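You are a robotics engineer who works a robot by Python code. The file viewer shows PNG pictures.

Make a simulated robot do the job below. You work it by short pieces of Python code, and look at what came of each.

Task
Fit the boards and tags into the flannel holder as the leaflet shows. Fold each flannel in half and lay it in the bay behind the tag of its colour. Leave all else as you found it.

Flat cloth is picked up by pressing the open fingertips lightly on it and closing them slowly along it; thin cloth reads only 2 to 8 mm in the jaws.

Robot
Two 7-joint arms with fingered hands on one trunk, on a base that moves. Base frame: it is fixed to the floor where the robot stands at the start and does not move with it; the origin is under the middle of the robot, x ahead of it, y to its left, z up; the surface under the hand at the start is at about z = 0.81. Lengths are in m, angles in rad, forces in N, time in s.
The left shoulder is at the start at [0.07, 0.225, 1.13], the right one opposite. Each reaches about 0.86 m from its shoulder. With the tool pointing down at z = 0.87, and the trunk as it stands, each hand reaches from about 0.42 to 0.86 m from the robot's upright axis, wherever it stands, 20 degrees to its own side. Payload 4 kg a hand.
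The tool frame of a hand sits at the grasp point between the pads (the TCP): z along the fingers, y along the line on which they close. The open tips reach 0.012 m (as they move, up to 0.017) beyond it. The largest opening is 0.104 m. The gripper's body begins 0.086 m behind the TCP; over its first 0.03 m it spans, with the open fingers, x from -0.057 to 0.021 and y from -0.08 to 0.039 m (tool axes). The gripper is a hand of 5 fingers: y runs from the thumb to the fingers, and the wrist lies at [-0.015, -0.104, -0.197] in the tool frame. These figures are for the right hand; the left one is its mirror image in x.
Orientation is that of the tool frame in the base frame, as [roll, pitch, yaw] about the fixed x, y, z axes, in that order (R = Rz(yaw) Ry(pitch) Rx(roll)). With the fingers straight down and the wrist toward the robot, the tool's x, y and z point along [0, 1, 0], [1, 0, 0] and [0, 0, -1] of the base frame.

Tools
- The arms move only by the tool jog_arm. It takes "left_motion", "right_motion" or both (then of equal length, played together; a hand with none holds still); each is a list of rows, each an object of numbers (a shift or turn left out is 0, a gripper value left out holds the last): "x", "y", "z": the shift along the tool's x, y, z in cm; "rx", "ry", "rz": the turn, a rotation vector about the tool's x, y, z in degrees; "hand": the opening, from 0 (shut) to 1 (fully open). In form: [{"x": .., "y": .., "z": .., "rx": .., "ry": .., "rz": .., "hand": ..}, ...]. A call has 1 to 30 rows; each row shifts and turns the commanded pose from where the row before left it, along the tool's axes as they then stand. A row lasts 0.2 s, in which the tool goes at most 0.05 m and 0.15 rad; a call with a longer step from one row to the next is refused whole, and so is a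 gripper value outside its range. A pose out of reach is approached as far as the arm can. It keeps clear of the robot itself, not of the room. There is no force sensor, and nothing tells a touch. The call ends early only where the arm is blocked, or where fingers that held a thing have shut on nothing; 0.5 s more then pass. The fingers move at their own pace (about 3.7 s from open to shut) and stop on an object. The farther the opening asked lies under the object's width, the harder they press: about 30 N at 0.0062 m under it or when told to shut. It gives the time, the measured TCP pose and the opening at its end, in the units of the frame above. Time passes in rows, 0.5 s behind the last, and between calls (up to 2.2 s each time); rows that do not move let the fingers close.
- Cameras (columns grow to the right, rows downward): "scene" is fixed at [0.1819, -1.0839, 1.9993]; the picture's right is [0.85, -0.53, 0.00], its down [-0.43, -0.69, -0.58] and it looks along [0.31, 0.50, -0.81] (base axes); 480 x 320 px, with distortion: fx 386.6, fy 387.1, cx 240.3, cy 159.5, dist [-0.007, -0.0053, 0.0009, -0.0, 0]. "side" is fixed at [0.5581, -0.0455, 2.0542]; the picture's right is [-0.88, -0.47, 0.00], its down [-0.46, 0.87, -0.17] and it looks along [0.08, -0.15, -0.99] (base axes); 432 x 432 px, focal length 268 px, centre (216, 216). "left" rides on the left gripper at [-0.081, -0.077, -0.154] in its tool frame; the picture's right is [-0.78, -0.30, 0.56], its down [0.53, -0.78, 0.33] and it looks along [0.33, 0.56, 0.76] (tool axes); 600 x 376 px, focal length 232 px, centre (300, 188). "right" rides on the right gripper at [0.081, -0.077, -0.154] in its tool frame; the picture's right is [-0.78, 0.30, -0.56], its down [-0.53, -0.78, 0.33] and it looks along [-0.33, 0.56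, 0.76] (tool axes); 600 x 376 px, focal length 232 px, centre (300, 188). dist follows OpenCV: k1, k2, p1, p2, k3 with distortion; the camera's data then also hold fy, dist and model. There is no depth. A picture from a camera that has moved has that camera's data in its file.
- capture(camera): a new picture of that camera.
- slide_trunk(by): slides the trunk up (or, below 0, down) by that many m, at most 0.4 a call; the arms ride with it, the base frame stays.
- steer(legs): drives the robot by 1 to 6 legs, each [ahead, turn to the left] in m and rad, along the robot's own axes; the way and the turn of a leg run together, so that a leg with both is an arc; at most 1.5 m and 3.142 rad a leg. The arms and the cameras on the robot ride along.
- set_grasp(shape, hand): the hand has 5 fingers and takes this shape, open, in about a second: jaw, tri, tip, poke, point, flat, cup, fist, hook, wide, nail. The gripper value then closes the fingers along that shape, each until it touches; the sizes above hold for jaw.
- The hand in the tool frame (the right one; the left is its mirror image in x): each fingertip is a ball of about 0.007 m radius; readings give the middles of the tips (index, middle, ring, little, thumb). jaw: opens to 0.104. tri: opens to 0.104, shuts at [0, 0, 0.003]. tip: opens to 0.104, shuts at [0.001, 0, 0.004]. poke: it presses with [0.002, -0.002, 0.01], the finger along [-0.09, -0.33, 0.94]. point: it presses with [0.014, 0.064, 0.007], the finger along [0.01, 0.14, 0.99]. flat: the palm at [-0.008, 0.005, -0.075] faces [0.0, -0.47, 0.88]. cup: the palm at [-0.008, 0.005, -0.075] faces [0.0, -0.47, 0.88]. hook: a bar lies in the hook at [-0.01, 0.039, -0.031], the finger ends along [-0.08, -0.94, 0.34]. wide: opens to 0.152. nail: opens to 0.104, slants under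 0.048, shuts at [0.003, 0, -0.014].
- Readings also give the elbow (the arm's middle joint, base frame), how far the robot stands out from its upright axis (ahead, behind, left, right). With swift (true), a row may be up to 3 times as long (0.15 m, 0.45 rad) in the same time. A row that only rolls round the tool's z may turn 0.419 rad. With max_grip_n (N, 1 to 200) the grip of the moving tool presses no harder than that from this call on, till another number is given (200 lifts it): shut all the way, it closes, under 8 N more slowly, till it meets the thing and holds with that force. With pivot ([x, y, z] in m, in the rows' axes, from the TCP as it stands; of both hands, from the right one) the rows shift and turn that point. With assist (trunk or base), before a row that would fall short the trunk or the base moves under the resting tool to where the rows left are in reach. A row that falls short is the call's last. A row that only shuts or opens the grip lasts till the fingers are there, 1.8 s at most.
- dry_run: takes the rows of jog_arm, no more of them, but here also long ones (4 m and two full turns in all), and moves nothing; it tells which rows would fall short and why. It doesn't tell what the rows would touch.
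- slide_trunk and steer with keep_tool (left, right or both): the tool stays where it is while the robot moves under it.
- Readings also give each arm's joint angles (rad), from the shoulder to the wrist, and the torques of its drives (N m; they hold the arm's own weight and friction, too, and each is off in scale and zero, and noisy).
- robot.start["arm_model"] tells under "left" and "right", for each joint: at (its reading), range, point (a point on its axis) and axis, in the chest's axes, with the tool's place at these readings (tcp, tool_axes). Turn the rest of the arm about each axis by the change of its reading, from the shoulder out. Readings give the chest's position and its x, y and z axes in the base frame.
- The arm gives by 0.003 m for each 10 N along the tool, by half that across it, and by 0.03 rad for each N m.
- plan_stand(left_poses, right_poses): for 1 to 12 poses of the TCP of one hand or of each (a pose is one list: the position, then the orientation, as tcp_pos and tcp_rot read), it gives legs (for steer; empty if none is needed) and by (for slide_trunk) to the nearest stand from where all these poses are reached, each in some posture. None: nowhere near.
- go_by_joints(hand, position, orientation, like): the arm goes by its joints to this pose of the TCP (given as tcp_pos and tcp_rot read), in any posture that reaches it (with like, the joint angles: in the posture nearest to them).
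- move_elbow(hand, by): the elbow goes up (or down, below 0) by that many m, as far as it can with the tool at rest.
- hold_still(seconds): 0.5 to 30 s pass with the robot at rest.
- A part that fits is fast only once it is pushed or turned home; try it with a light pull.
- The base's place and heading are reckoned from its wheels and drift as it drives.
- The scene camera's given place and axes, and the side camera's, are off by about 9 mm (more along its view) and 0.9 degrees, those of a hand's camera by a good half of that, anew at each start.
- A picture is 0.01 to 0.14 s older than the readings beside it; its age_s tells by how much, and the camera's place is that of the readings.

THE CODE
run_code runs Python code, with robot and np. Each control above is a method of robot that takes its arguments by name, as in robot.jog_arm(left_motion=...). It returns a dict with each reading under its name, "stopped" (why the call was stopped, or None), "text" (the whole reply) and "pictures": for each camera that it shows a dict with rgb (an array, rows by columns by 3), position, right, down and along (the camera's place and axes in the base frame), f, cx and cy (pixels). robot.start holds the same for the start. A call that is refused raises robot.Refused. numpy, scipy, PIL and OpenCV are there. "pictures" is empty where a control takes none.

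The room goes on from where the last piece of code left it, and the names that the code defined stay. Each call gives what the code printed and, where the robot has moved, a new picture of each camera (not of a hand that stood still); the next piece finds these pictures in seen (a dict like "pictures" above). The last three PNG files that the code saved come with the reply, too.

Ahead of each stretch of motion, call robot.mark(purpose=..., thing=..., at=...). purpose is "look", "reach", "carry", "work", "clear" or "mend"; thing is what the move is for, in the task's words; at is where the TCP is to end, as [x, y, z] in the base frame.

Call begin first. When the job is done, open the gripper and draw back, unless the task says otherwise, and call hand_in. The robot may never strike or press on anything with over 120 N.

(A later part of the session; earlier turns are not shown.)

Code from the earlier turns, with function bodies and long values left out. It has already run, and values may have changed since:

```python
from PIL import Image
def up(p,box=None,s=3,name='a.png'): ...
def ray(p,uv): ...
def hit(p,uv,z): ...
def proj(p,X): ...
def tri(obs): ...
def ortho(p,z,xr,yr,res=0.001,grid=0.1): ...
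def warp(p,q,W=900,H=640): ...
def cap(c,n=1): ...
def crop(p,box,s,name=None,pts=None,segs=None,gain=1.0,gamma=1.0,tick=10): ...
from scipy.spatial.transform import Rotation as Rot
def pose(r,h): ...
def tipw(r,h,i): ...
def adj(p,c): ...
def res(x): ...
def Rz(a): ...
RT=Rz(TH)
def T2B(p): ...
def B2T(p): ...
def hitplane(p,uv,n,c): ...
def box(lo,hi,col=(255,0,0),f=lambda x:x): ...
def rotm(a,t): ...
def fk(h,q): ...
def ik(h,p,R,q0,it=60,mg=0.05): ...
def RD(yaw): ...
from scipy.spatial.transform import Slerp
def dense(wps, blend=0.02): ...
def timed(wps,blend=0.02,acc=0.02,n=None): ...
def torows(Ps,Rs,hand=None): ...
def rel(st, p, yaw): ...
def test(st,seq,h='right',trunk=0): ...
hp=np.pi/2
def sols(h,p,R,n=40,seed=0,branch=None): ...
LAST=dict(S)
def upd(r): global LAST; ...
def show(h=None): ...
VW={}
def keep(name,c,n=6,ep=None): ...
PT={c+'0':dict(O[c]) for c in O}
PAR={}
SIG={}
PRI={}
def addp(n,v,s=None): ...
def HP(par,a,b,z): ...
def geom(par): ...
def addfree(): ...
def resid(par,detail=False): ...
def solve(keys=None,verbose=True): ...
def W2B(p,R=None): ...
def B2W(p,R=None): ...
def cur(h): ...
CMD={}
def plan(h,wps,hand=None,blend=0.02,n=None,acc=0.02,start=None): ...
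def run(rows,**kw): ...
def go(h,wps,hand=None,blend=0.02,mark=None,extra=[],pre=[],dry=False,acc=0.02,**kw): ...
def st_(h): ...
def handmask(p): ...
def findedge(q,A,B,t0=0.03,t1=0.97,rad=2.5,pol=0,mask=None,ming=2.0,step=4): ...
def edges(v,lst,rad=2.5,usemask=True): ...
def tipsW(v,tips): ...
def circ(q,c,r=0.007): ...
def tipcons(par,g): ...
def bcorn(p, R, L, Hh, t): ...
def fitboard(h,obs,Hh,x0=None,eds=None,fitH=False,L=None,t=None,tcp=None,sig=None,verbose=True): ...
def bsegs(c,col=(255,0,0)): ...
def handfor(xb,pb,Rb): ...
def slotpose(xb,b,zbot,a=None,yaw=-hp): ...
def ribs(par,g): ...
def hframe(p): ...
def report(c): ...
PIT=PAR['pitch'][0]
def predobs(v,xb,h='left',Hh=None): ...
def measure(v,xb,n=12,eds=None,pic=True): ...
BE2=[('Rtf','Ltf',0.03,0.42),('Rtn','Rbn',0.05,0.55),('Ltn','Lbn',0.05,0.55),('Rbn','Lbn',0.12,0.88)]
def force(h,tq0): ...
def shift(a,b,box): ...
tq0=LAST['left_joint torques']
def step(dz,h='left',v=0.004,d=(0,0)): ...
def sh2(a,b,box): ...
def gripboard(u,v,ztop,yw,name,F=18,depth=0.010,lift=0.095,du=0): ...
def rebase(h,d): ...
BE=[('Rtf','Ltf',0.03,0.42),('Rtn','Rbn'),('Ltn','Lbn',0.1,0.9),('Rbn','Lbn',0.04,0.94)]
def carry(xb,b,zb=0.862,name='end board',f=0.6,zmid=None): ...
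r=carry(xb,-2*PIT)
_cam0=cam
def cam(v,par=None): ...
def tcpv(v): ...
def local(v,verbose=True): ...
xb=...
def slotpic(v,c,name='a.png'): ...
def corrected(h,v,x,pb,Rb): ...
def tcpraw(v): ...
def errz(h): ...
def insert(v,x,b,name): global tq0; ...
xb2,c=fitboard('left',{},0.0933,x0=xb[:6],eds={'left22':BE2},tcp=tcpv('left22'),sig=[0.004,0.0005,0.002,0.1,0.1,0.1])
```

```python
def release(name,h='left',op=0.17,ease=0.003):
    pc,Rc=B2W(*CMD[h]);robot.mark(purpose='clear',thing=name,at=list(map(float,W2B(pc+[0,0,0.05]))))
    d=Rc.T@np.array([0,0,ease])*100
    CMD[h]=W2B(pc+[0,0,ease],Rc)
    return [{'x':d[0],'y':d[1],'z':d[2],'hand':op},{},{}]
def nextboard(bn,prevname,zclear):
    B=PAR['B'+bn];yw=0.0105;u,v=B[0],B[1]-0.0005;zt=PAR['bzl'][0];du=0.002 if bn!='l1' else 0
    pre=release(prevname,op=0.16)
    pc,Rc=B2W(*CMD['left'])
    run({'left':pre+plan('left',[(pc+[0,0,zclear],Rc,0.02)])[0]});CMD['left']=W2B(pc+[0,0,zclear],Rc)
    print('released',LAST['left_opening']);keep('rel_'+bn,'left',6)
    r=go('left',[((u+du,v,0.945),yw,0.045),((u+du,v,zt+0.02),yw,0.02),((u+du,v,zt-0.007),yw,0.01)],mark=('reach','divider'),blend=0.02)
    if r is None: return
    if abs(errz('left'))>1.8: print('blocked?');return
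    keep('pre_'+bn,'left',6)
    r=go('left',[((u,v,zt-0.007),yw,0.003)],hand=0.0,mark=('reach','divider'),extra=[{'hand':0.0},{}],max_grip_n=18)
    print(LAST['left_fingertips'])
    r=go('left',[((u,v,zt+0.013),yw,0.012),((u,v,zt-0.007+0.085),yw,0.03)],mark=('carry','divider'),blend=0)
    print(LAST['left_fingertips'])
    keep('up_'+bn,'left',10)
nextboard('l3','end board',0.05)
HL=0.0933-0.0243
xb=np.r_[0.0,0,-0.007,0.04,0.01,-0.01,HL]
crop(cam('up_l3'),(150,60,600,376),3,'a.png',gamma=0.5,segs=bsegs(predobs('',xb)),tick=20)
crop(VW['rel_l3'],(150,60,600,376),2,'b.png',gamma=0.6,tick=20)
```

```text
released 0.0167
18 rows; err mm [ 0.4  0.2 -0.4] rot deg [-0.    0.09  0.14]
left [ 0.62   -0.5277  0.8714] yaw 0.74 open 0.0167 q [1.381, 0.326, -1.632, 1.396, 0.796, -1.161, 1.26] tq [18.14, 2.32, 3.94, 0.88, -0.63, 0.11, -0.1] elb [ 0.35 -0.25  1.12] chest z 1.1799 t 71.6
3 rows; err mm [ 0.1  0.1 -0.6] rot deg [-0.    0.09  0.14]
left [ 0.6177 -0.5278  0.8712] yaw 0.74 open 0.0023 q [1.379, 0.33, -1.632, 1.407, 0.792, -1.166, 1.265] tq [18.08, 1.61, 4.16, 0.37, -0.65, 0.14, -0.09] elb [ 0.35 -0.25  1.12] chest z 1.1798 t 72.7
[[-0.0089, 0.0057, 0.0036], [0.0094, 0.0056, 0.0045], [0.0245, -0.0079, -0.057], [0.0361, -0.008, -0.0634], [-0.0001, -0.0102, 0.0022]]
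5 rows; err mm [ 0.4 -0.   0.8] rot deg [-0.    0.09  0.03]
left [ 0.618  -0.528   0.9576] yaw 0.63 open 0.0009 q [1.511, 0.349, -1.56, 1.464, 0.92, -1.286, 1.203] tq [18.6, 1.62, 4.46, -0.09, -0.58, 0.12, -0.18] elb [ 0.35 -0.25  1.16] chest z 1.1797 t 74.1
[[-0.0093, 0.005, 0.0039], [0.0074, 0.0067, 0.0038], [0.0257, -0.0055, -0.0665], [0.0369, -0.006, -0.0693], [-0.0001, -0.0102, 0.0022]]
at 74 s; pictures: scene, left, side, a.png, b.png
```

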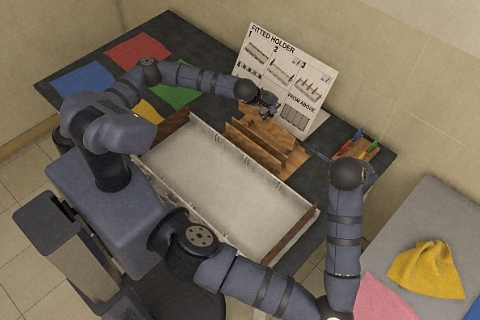

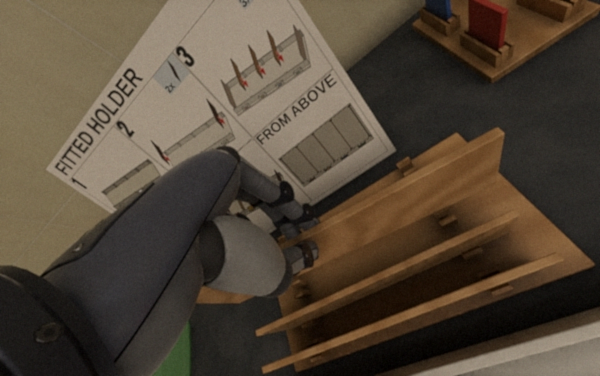

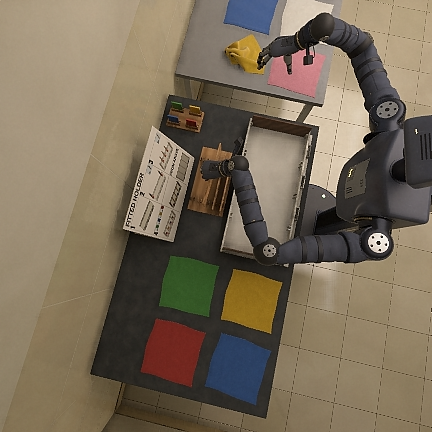

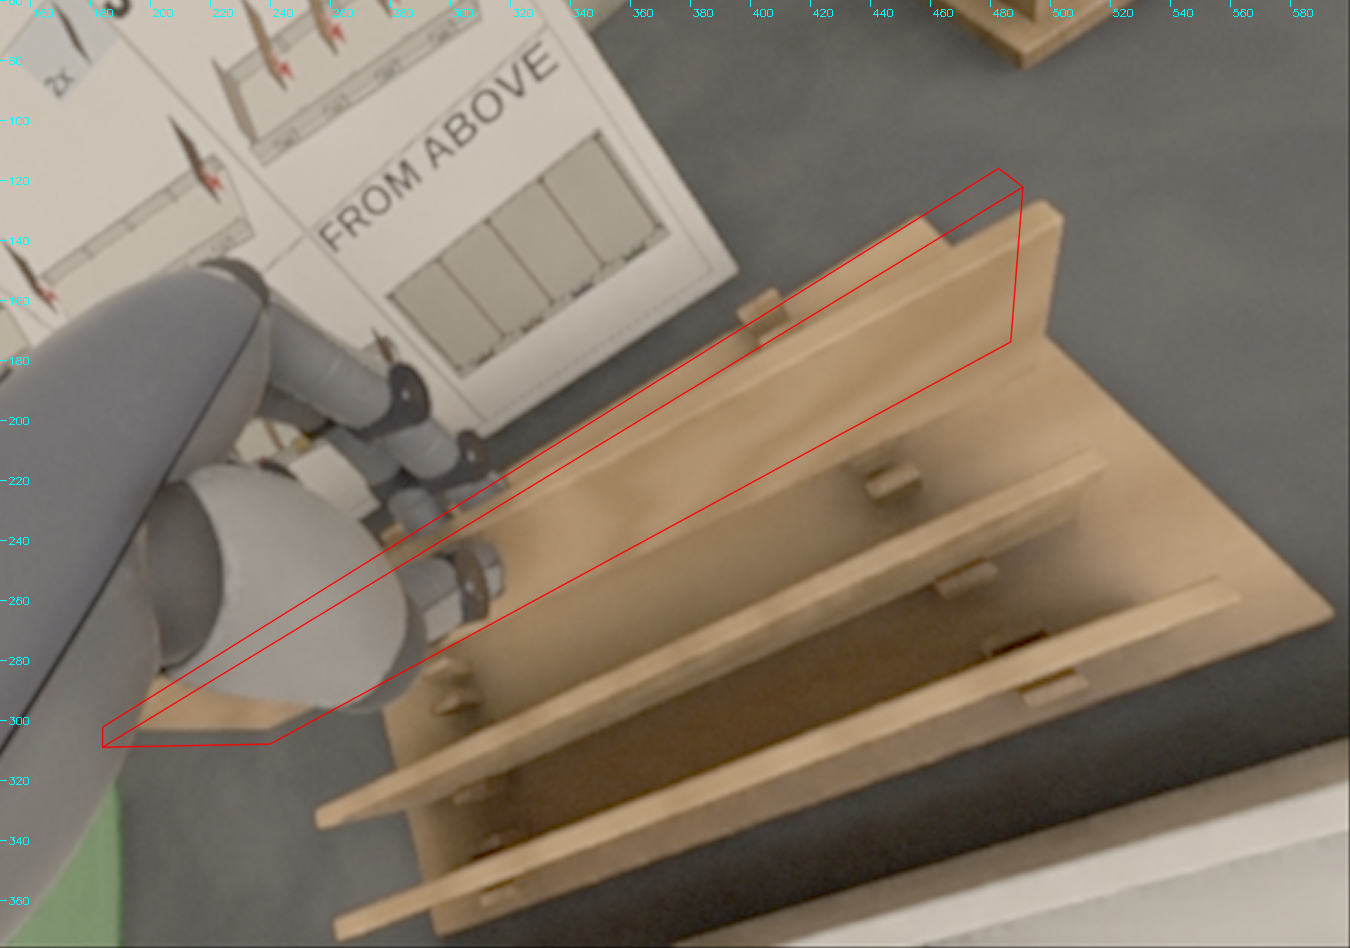

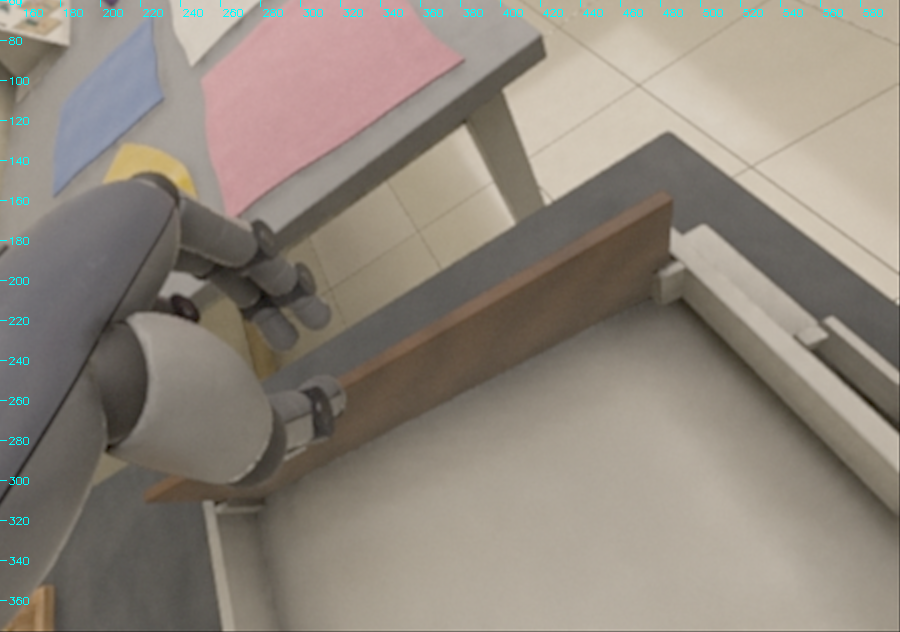

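```python
xb,c=fitboard('left',{'up_l3':dict(Rtn=(504.5,132.5),Rtf=(498.5,126.5),Lbn=(240,303))},HL,x0=xb[:6],eds={'up_l3':[('Rtf','Ltf',0.03,0.42),('Rtn','Rbn',0.05,0.7),('Ltn','Lbn',0.3,0.9),('Rbn','Lbn',0.1,0.5)]},sig=[0.003,0.002,0.002,0.1,0.1,0.2])
def slotfit(v,j,xb,rad=2.0):
    keep(v,'left',12)
    t=0.5+(j-2)*PIT/PAR['hL'][0]
    L=[('hWiL','hWiR',t-0.2,t-0.04),('hBL','hBR',t-0.15,t-0.03),('hBiL','hBiR',t-0.15,t-0.04),('hWoL','hWoR',t-0.07,t-0.01),('s%dFlT'%j,'s%dFlW'%j,0.1,0.9),('s%dFlT'%j,'s%dFlb'%j,0.1,0.9),('s%dBlT'%j,'s%dBlb'%j,0.1,0.9)]
    edges(v,L,rad=rad,usemask=False);local(v)
    x,c=fitboard('left',{},xb[6],x0=xb[:6],eds={v:BE},tcp=tcpv(v),sig=[0.003,0.001,0.002,0.1,0.1,0.1]);report(c);slotpic(v,c);return x,c
r=carry(xb,-PIT,name='divider',f=0.8)
if r: xb,c=slotfit('left23',3,xb)
```

```text
pos mm [-0.4 -2.3 -6.1] rot deg [1.82 0.5  2.44] H 0.069 sd [1.  0.5 1.1] [0.33 0.52 0.22] res [ 0.   1.7 -2.7  0.2  0.3 -0.4 -0.2 -0.6  1.1 -0.3 -0.1  0.  -0.6  1. ]
16 rows; err mm [ 0.3 -0.1  0.5] rot deg [ 0.23  0.1  -0.09]
left [ 0.3613 -0.7073  0.9255] yaw -87.07 open 0.0009 q [1.428, 0.229, -1.607, 1.84, 1.361, -0.871, 0.103] tq [14.93, 2.16, 4.83, 1.14, -0.03, 0.68, -0.08] elb [ 0.36 -0.29  1.13] chest z 1.179 t 77.8
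left23 missed [('hWoL', 'hWoR'), ('s3FlT', 's3Flb')]
local [-0.4  0.7  0.   0.  -0.1  0.1] None
miss left23 ('Rtn', 'Rbn')
pos mm [-0.3 -0.6  4.3] rot deg [ 0.38  5.2  -0.73] H 0.069 sd [2.9 1.1 2.3] [0.52 1.22 0.39] res [ 0.6 -2.3 -1.3  1.6 -0.1  0.4]
Rb [-0.2708 -0.1659  0.8415]; Lb [ 0.0026 -0.1506  0.8634]; Rt [-0.2764 -0.1648  0.9103]; Lt [-0.003  -0.1495  0.9321]; 
D [0.2794] pitch [0.1558] zw [0.851] zf [0.8112]
at 78 s; pictures: scene, left, side, a.png
```

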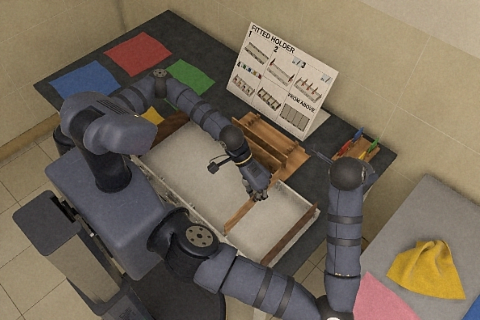

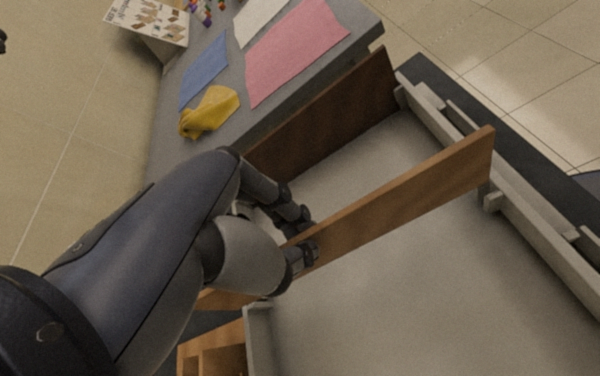

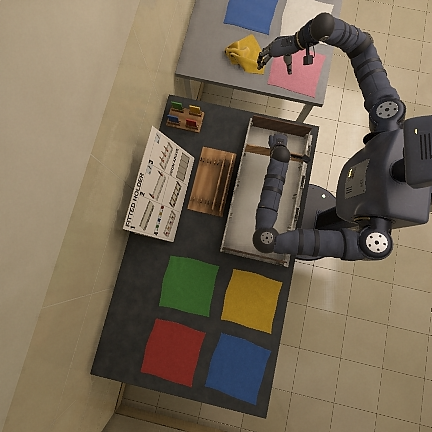

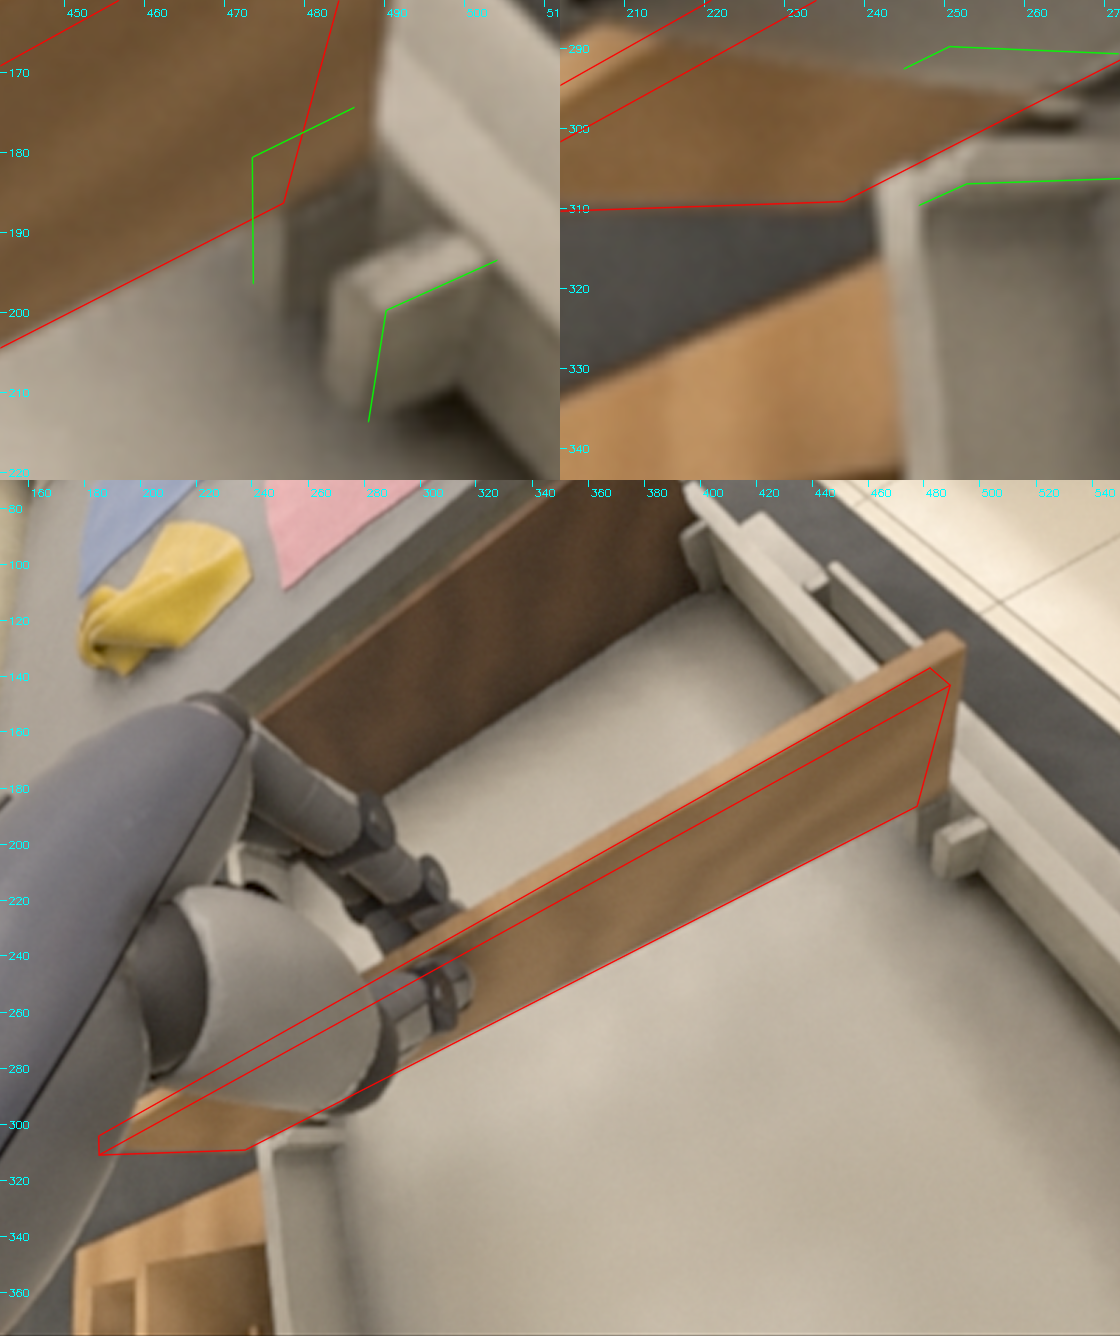

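```python
def refit(v,pts,Hh):
    x,c=fitboard('left',{v:pts},Hh,x0=[0,0,-0.0065,0.03,0.01,0],eds={v:BE},tcp=tcpv(v),sig=[0.003,0.002,0.002,0.1,0.1,0.1]);report(c);slotpic(v,c);return x,c
xb,c=refit('left23',dict(Rtn=(495,129),Rtf=(488.5,123.3),Rbn=(489,180),Lbn=(238,310)),HL)
```

```text
pos mm [-0.7 -1.  -6.1] rot deg [ 2.75  2.21 -0.06] H 0.069 sd [0.9 0.4 0.9] [0.3  0.44 0.21] res [ 0.4  0.7 -1.5 -0.1 -1.   0.7 -0.6 -0.5 -0.6  0.1  0.4  0.1 -0.2  0.7 -0.3  1.4]
Rb [-0.2753 -0.1607  0.8588]; Lb [-0.0009 -0.1492  0.8664]; Rt [-0.2771 -0.1622  0.9278]; Lt [-0.0028 -0.1507  0.9354]; 
D [0.2794] pitch [0.1558] zw [0.851] zf [0.8112]
at 78 s; pictures: a.png
```

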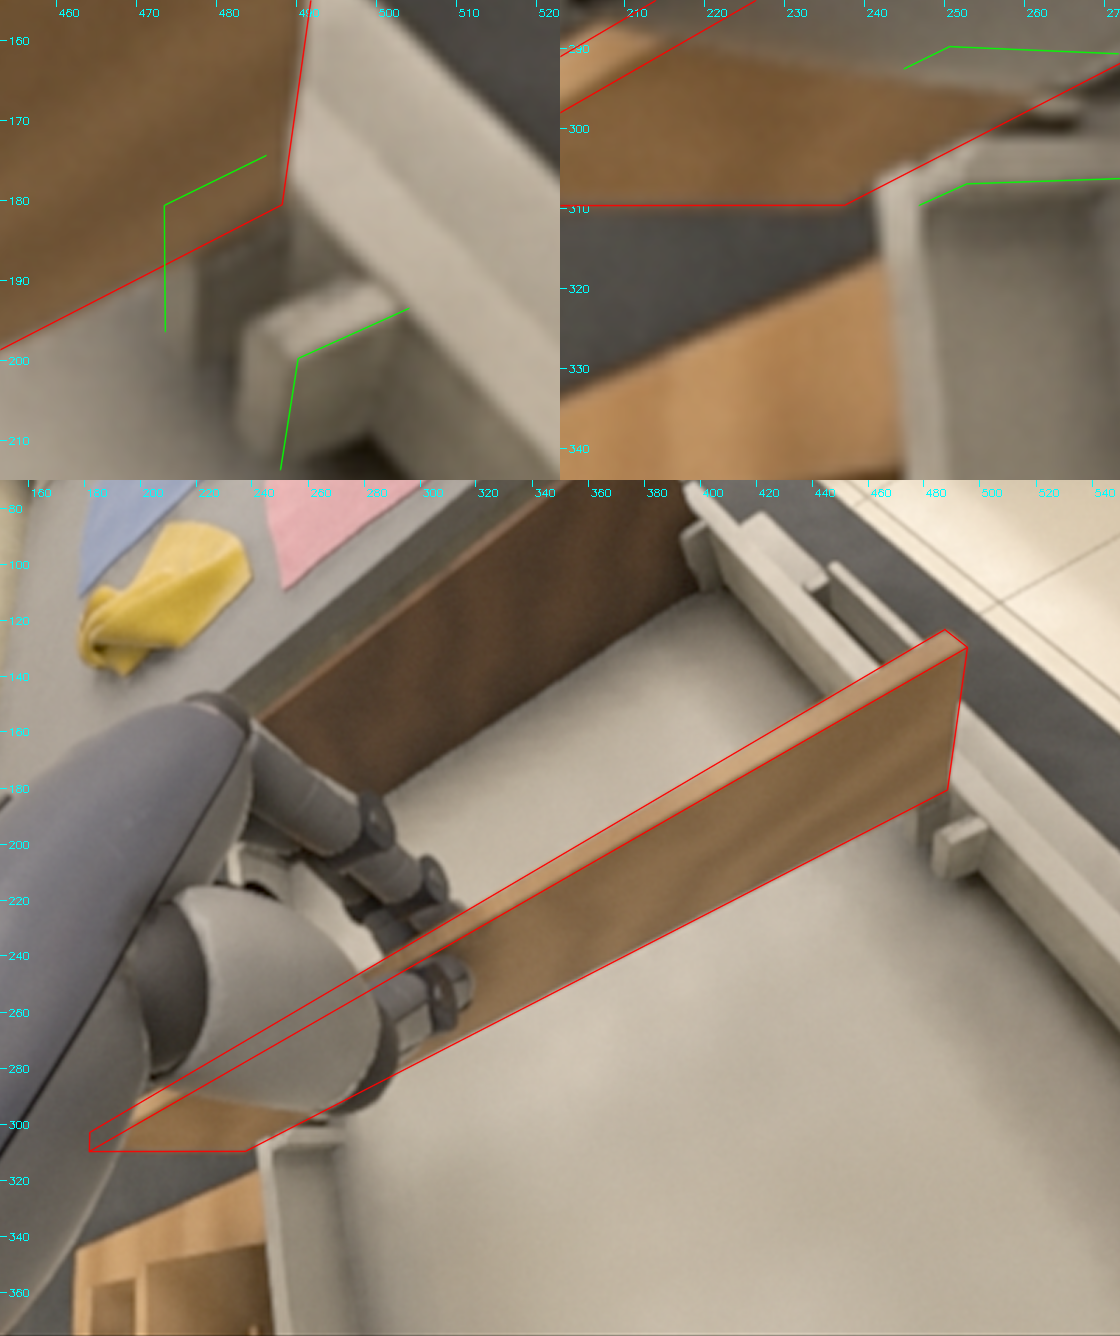

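```python
def after(v,vprev,xb):
    keep(v,'left',10);PAR['v_'+v]=PAR['v_'+vprev].copy();PRI['v_'+v]=np.zeros(6);SIG['v_'+v]=SIG['v_'+vprev]
    x,c=fitboard('left',{},xb[6],x0=xb[:6],eds={v:BE2},tcp=tcpv(v),sig=[0.002,0.001,0.002,0.05,0.05,0.05]);report(c);slotpic(v,c);return x,c
ok=insert('left23',xb,-PIT,'divider')
xb2,c=after('left24','left23',xb)
```

```text
6 rows; err mm [0.8 0.2 0.1] rot deg [ 0.09 -0.01 -0.11]
left [ 0.3618 -0.7065  0.9055] yaw -89.45 open 0.0004 q [1.374, 0.237, -1.614, 1.799, 1.41, -0.833, -0.016] tq [14.79, 0.81, 4.68, 1.06, 0.02, 0.71, -0.13] elb [ 0.36 -0.28  1.11] chest z 1.179 t 79.4
give -0.42953443925508594 [0.4 2.  1.1]
6 rows; err mm [ 0.9 -0.3  3.9] rot deg [-0.14 -0.24 -0.1 ]
left [ 0.3618 -0.707   0.8725] yaw -89.45 open 0.0006 q [1.311, 0.234, -1.648, 1.766, 1.354, -0.791, -0.04] tq [12.38, 1.16, 1.34, 1.17, 0.08, -0.28, -0.14] elb [ 0.35 -0.28  1.09] chest z 1.1792 t 81.0
give 3.3704655607449396 [2.2 0.8 7.5]
miss left24 ('Ltn', 'Lbn', 0.05, 0.55)
pos mm [ 1.   0.1 -6. ] rot deg [4.2 1.  0.7] H 0.069 sd [1.1 0.7 1.4] [0.39 0.88 0.38] res [ 0.6 -0.6 -0.2  0.2 -0.6  0.6]
Rb [-0.2759 -0.1539  0.8116]; Lb [-0.0012 -0.1578  0.8074]; Rt [-0.2749 -0.1552  0.8806]; Lt [-0.0002 -0.1591  0.8764]; 
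D [0.2794] pitch [0.1558] zw [0.851] zf [0.8112]
at 81 s; pictures: scene, left, side, a.png
```

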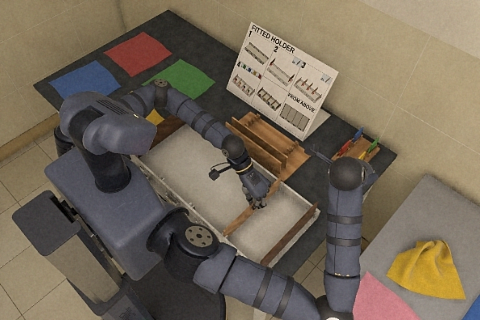

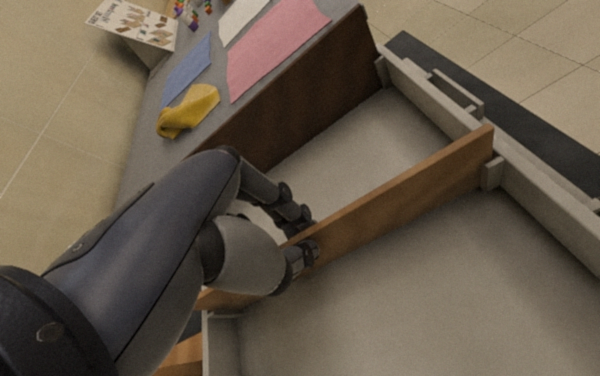

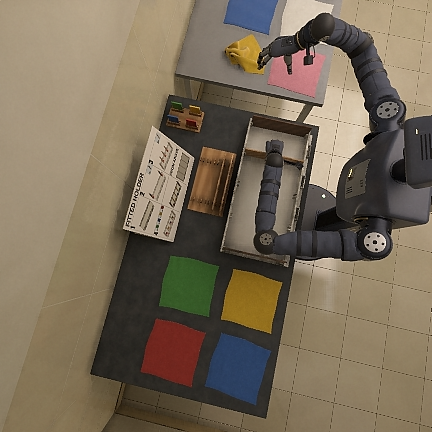

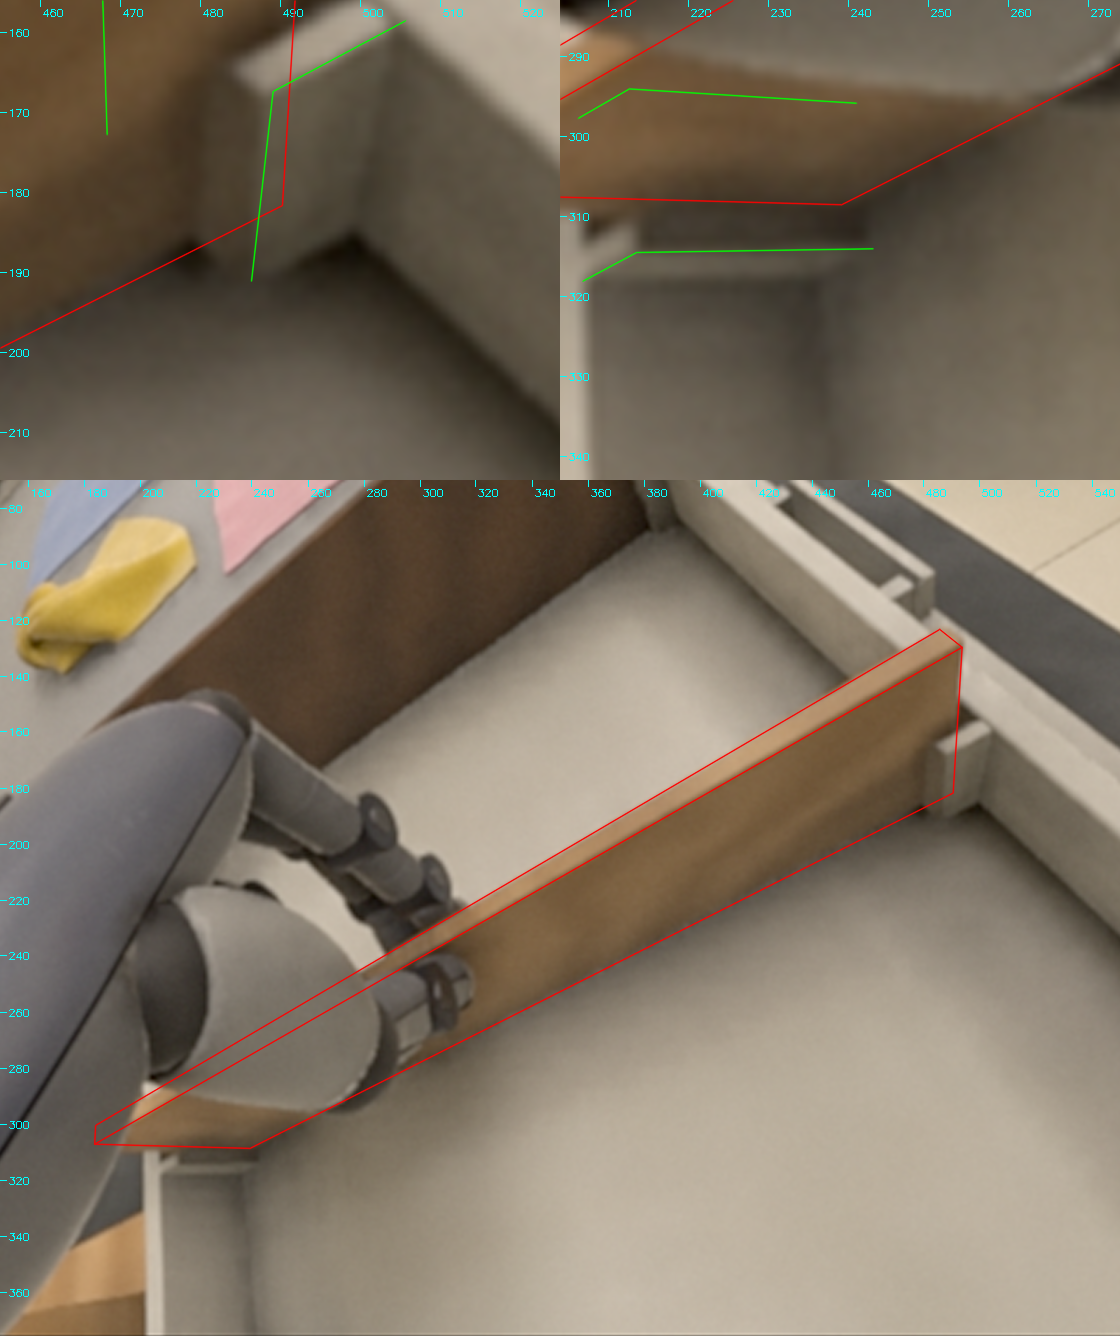

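```python
def nextboard(bn,prevname):
    B=PAR['B'+bn];yw=0.0105;u,v=B[0],B[1]-0.0005;zt=PAR['bzl'][0];du=0.001 if bn!='l1' else 0
    pre=release(prevname,op=0.16); run({'left':pre[:2]})
    pc,Rc=B2W(*CMD['left'])
    r=go('left',[(np.r_[pc[:2],0.925],Rc,0.02),((u+du,v,0.935),yw,0.045),((u+du,v,zt+0.02),yw,0.02),((u+du,v,zt-0.008),yw,0.01)],mark=('reach','divider'),blend=0.02)
    if r is None: return False
    if abs(errz('left'))>1.8: print('blocked?');return False
    keep('pre_'+bn,'left',4)
    r=go('left',[((u,v,zt-0.008),yw,0.003)],hand=0.0,mark=('reach','divider'),extra=[{'hand':0.0},{}],max_grip_n=18)
    print(LAST['left_fingertips'])
    return True
def liftcarry(xb,b,zb=0.863):
    p0,R0=B2W(*CMD['left']);p1,R1=slotpose(xb,b,zb);pu=p0+[0,0,0.088];f=0.85
    Rm=Slerp([0,1],Rot.from_matrix([R0,R1]))(f).as_matrix();pm=pu+f*(p1-pu);pm[2]=pu[2]-0.003
    return go('left',[(p0+[0,0,0.025],R0,0.012),(pu,R0,0.03),(pm,Rm,0.04),(p1+[0,0,0.014],R1,0.04),(p1,R1,0.012)],mark=('carry','divider'),blend=0.02,acc=0.012)
xb=np.r_[0.0,-0.0005,-0.007,0.05,0.015,0.0,HL]
if nextboard('l2','divider'):
    r=liftcarry(xb,0.0)
    keep('left25','left',12)
    crop(cam('left25'),(150,70,550,376),3.3,'a.png',gain=1.3,gamma=0.7,segs=bsegs(predobs('',xb)),tick=10)
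```

```text
20 rows; err mm [ 0.9  0.  -0. ] rot deg [ 0.12 -0.09  0.03]
left [ 0.5845 -0.5284  0.8708] yaw 0.63 open 0.0186 q [1.347, 0.379, -1.607, 1.559, 0.731, -1.246, 1.333] tq [17.54, 1.72, 4.44, 0.66, -0.51, -0.08, -0.17] elb [ 0.34 -0.24  1.11] chest z 1.1798 t 86.4
3 rows; err mm [ 1.  0. -0.] rot deg [ 0.12 -0.2   0.03]
left [ 0.5837 -0.5284  0.8708] yaw 0.63 open 0.0017 q [1.347, 0.38, -1.609, 1.564, 0.728, -1.25, 1.337] tq [17.1, 1.78, 4.39, 1.31, -0.51, 0.1, -0.11] elb [ 0.34 -0.24  1.11] chest z 1.1798 t 88.3
[[-0.009, 0.0061, 0.0033], [0.0083, 0.0058, 0.0031], [0.0247, -0.0074, -0.0626], [0.0358, -0.0069, -0.0685], [-0.0007, -0.0099, 0.002]]
20 rows; err mm [ 0.3 -0.3  0.5] rot deg [-0.03 -0.06 -0.05]
left [ 0.3591 -0.5501  0.9255] yaw -89.46 open 0.0023 q [1.381, 0.73, -1.566, 2.101, 1.576, -0.864, -0.274] tq [14.05, 2.11, 4.35, 0.93, 0.33, 0.57, -0.11] elb [ 0.29 -0.14  1.13] chest z 1.1797 t 92.9
at 93 s; pictures: scene, left, side, a.png
```

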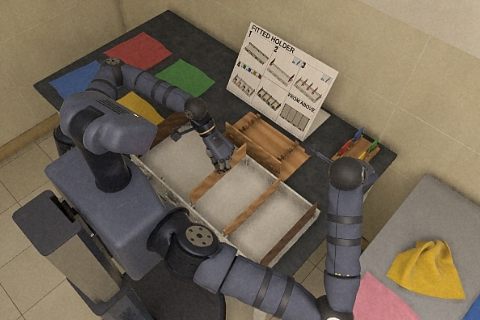

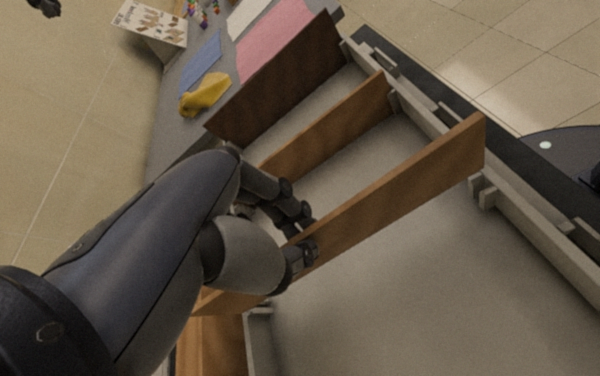

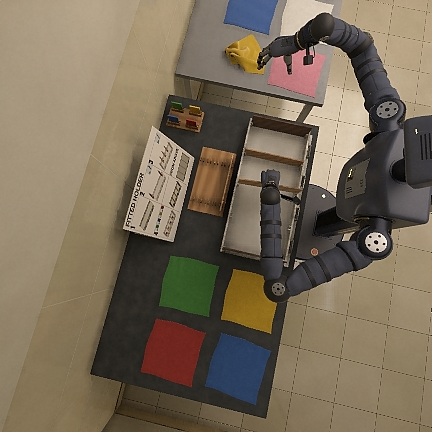

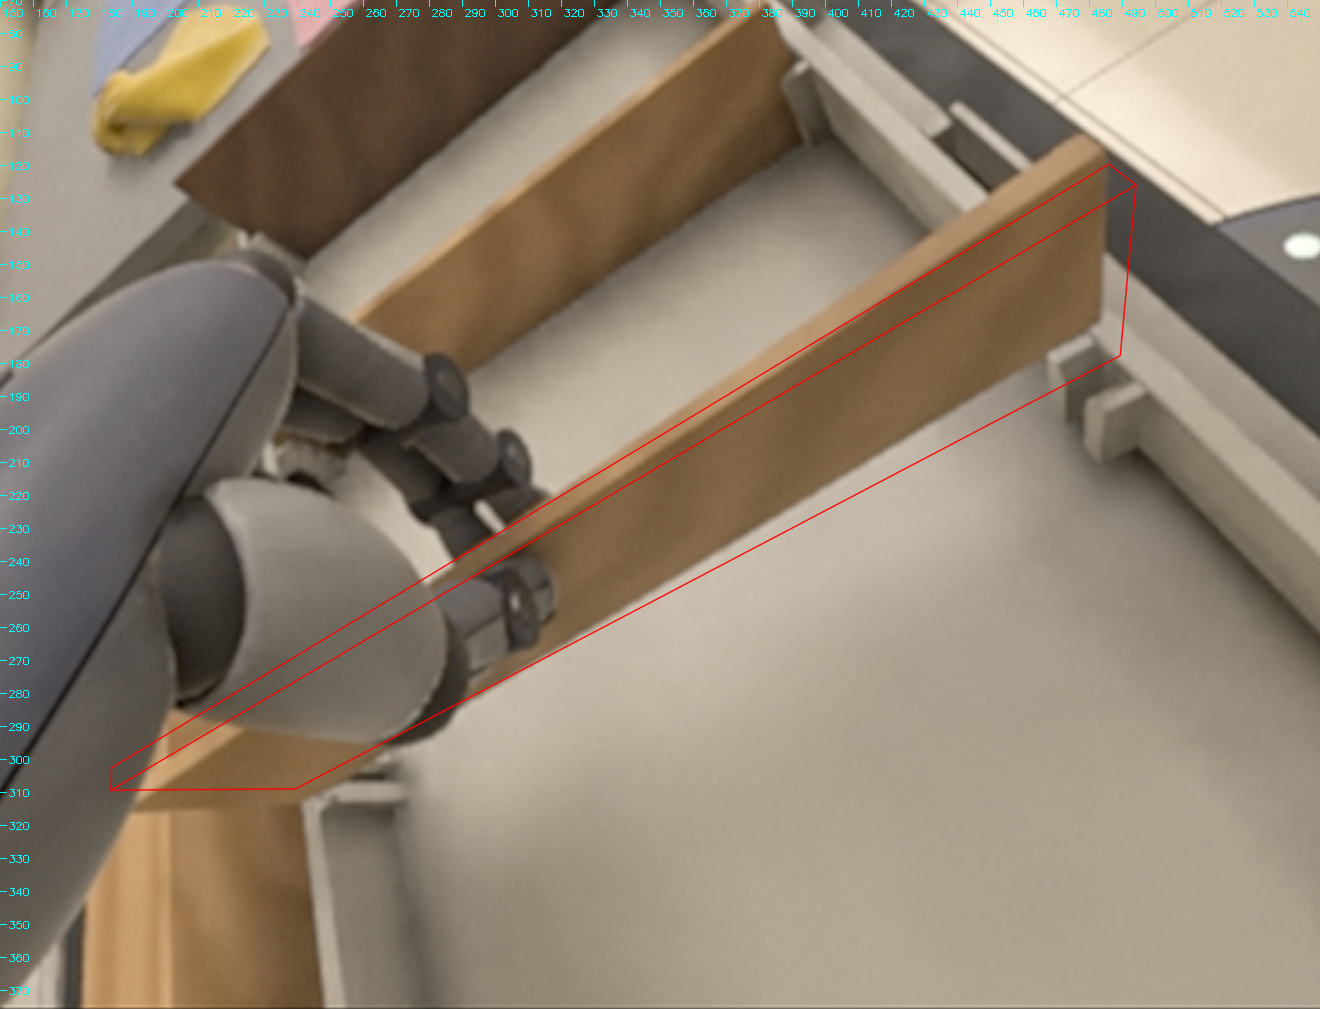

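```python
def holderlocal(v,j,rad=2.0):
    t=0.5+(j-2)*PIT/PAR['hL'][0]
    L=[('hWiL','hWiR',t-0.2,t-0.04),('hBL','hBR',t-0.15,t-0.03),('hBiL','hBiR',t-0.15,t-0.04),('s%dFlT'%j,'s%dFlW'%j,0.1,0.9),('s%dFlT'%j,'s%dFlb'%j,0.1,0.9),('s%dBlT'%j,'s%dBlb'%j,0.1,0.9)]
    edges(v,L,rad=rad,usemask=False);local(v)
holderlocal('left25',2)
xb,c=refit('left25',dict(Rtn=(486,116.5),Rtf=(479,110.5),Rbn=(483.7,167),Lbn=(238,313.5)),HL)
```

```text
local [-0.4  0.5  0.1  0.4 -0.1 -1.5] {'s2FlT-s2Flb': [0.47, 0.43]}
pos mm [-0.1 -0.8 -7.7] rot deg [ 1.24 -0.03 -2.71] H 0.069 sd [0.8 0.5 0.9] [0.3  0.47 0.21] res [ 0.1 -0.5 -1.7 -0.3 -0.6  0.7  5.  -0.8  0.5 -1.8  1.  -0.8 -0.8  0.7  0.4  0.4]
Rb [-0.2781 -0.0075  0.8665]; Lb [-0.0037  0.0047  0.862 ]; Rt [-0.2771 -0.0056  0.9355]; Lt [-0.0027  0.0067  0.931 ]; 
D [0.2794] pitch [0.1558] zw [0.851] zf [0.8112]
at 93 s; pictures: a.png
```

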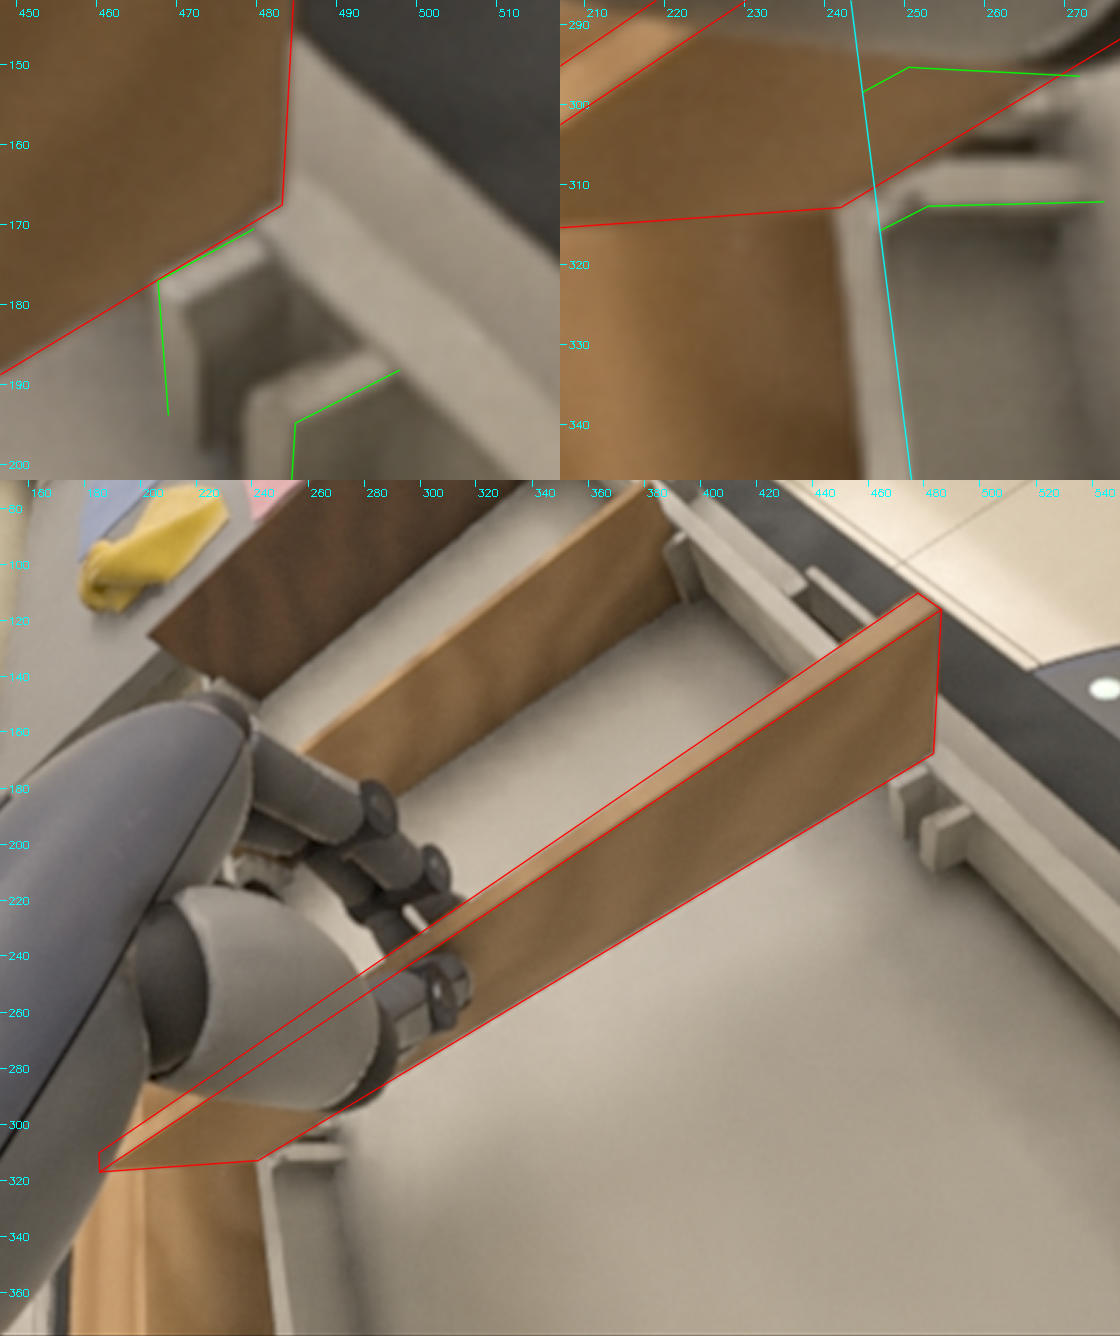

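```python
ok=insert('left25',xb,0.0,'divider')
xb2,c=after('left26','left25',xb)
```

```text
7 rows; err mm [ 1.4 -1.9  7.4] rot deg [-0.3  -0.39  0.39]
left [ 0.3605 -0.552   0.9112] yaw -91.63 open 0.0027 q [1.365, 0.703, -1.583, 2.079, 1.548, -0.869, -0.312] tq [9.36, 2.57, -0.76, 0.46, -0.15, -0.86, -0.22] elb [ 0.3  -0.14  1.12] chest z 1.1798 t 94.8
give 6.974735278509003 [ 1.  -0.  13.6]
CAUGHT
pos mm [-2.1 -1.6 -1.2] rot deg [-0.43  0.83 -6.03] H 0.069 sd [1.8 0.8 1.2] [0.45 1.16 0.44] res [ 0.5 -0.9 -1.1  1.1 -1.3  1.2 -0.1  0.1]
Rb [-0.2762 -0.0123  0.841 ]; Lb [-0.0021  0.0059  0.846 ]; Rt [-0.2776 -0.0099  0.91  ]; Lt [-0.0035  0.0082  0.915 ]; 
D [0.2794] pitch [0.1558] zw [0.851] zf [0.8112]
at 95 s; pictures: scene, left, side, a.png
```

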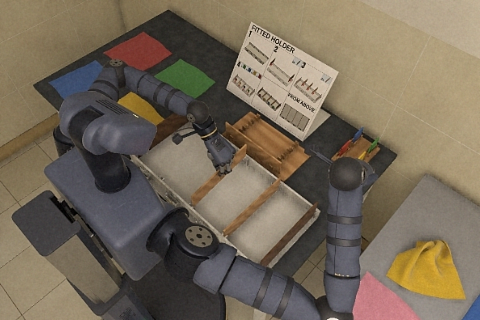

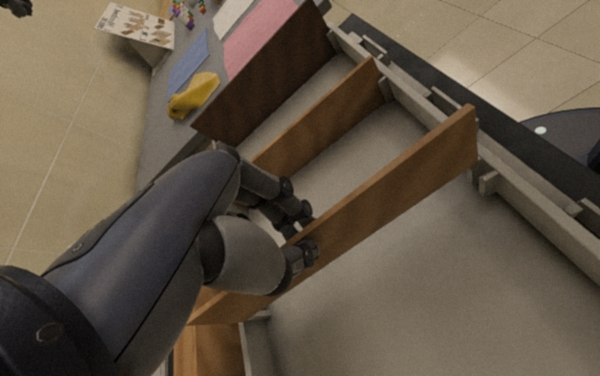

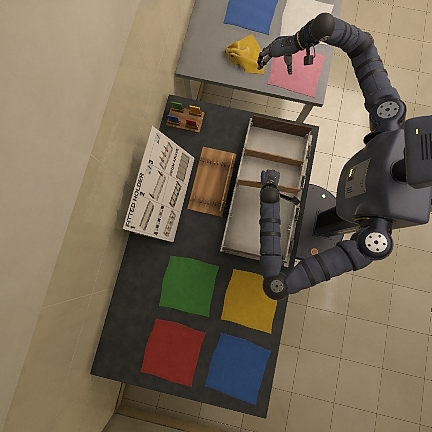

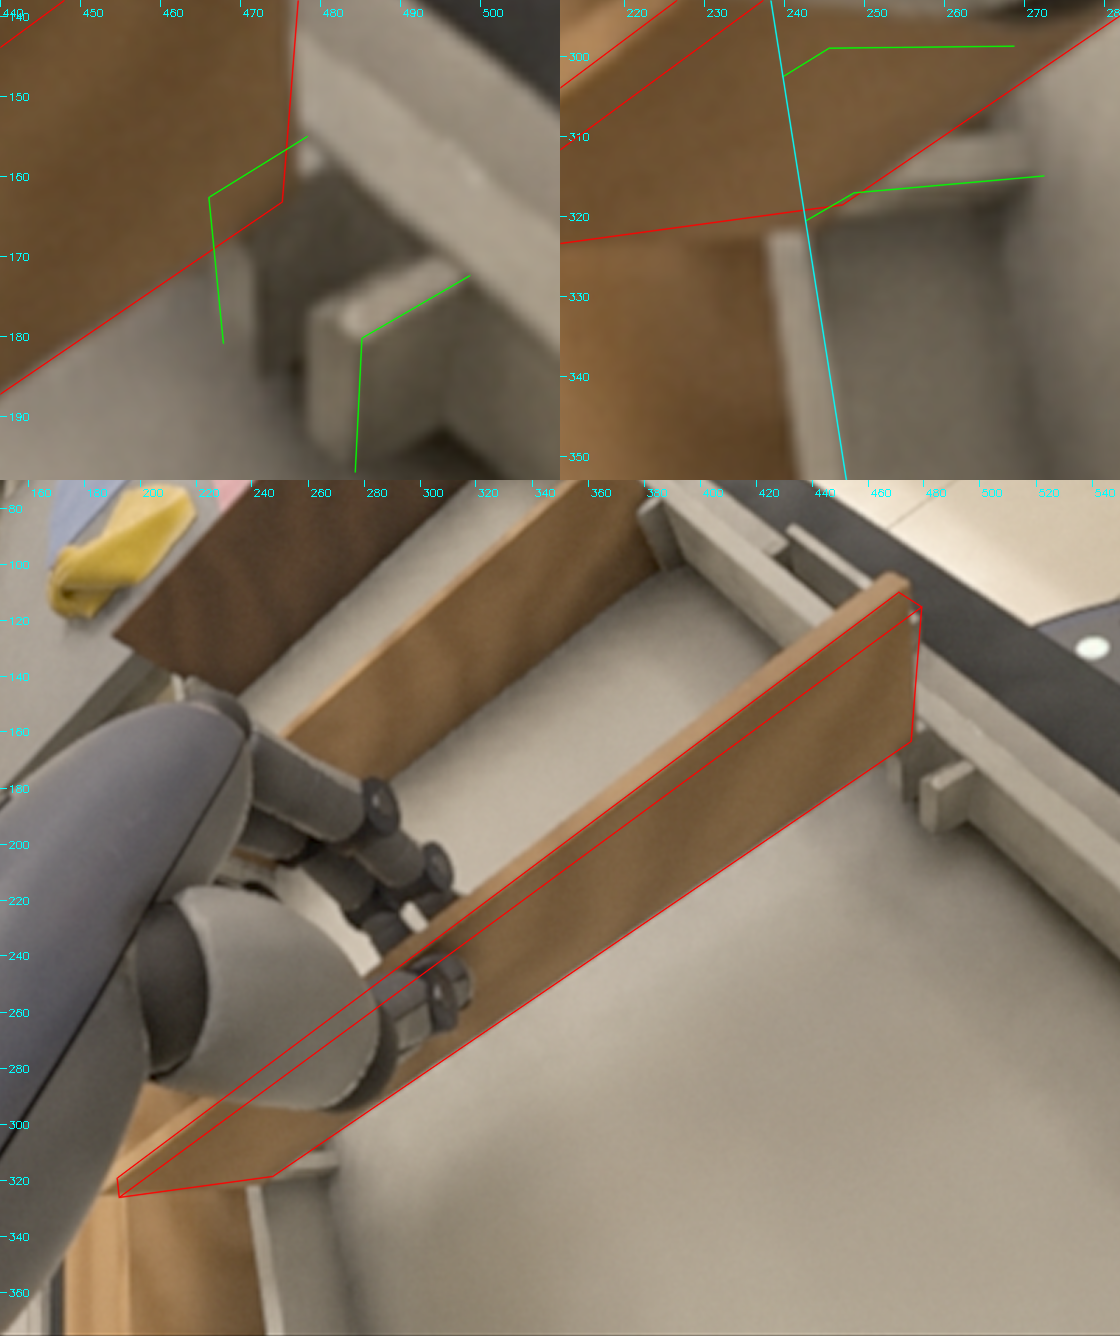

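```python
xb,c=refit('left26',dict(Rtn=(475,107),Rtf=(468.5,102.5),Rbn=(477,160),Lbn=(241,322),Ltn=(186,325)),HL)
p1,R1=slotpose(xb,0.0,0.856);pc,Rc=B2W(*CMD['left'])
r=go('left',[(np.r_[pc[:2],p1[2]-0.001],Rc,0.006),(p1,R1,0.005)],mark=('mend','divider'),blend=0.002,extra=[{}])
print(LAST['left_fingertips'])
keep('left27','left',12);holderlocal('left27',2)
crop(cam('left27'),(150,70,550,376),3.3,'b.png',gain=1.3,gamma=0.7,segs=bsegs(predobs('',xb)),tick=10)
```

```text
pos mm [-0.9 -0.1 -7.9] rot deg [ 2.91  0.28 -6.08] H 0.069 sd [0.9 0.5 0.7] [0.3  0.43 0.22] res [ 0.3  0.5 -2.   0.1  0.2  2.   3.1 -0.3 -0.6  0.8 -0.  -0.6  2.  -1.1 -0.1  0.7 -0.3  1.6]
Rb [-0.2758 -0.0096  0.8485]; Lb [-0.0017  0.0086  0.8518]; Rt [-0.2765 -0.0113  0.9175]; Lt [-0.0024  0.0069  0.9207]; 
D [0.2794] pitch [0.1558] zw [0.851] zf [0.8112]
8 rows; err mm [ 0.6 -0.5  0.2] rot deg [ 0.03  0.1  -0.06]
left [ 0.3604 -0.5501  0.9174] yaw -95.56 open 0.0036 q [1.353, 0.712, -1.552, 2.054, 1.651, -0.89, -0.447] tq [13.7, 2.19, 4.2, 1.19, 0.29, 0.62, -0.11] elb [ 0.29 -0.14  1.12] chest z 1.1797 t 96.7
[[-0.0081, 0.0057, 0.0033], [0.0147, 0.0038, 0.003], [0.0249, -0.0038, -0.0646], [0.0374, -0.005, -0.0701], [0.0025, -0.0098, 0.002]]
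local [-0.3  0.7  0.3  0.6 -0.2 -0.6] {'s2FlT-s2Flb': [0.28, 0.47]}
at 97 s; pictures: scene, left, side, a.png, b.png
```

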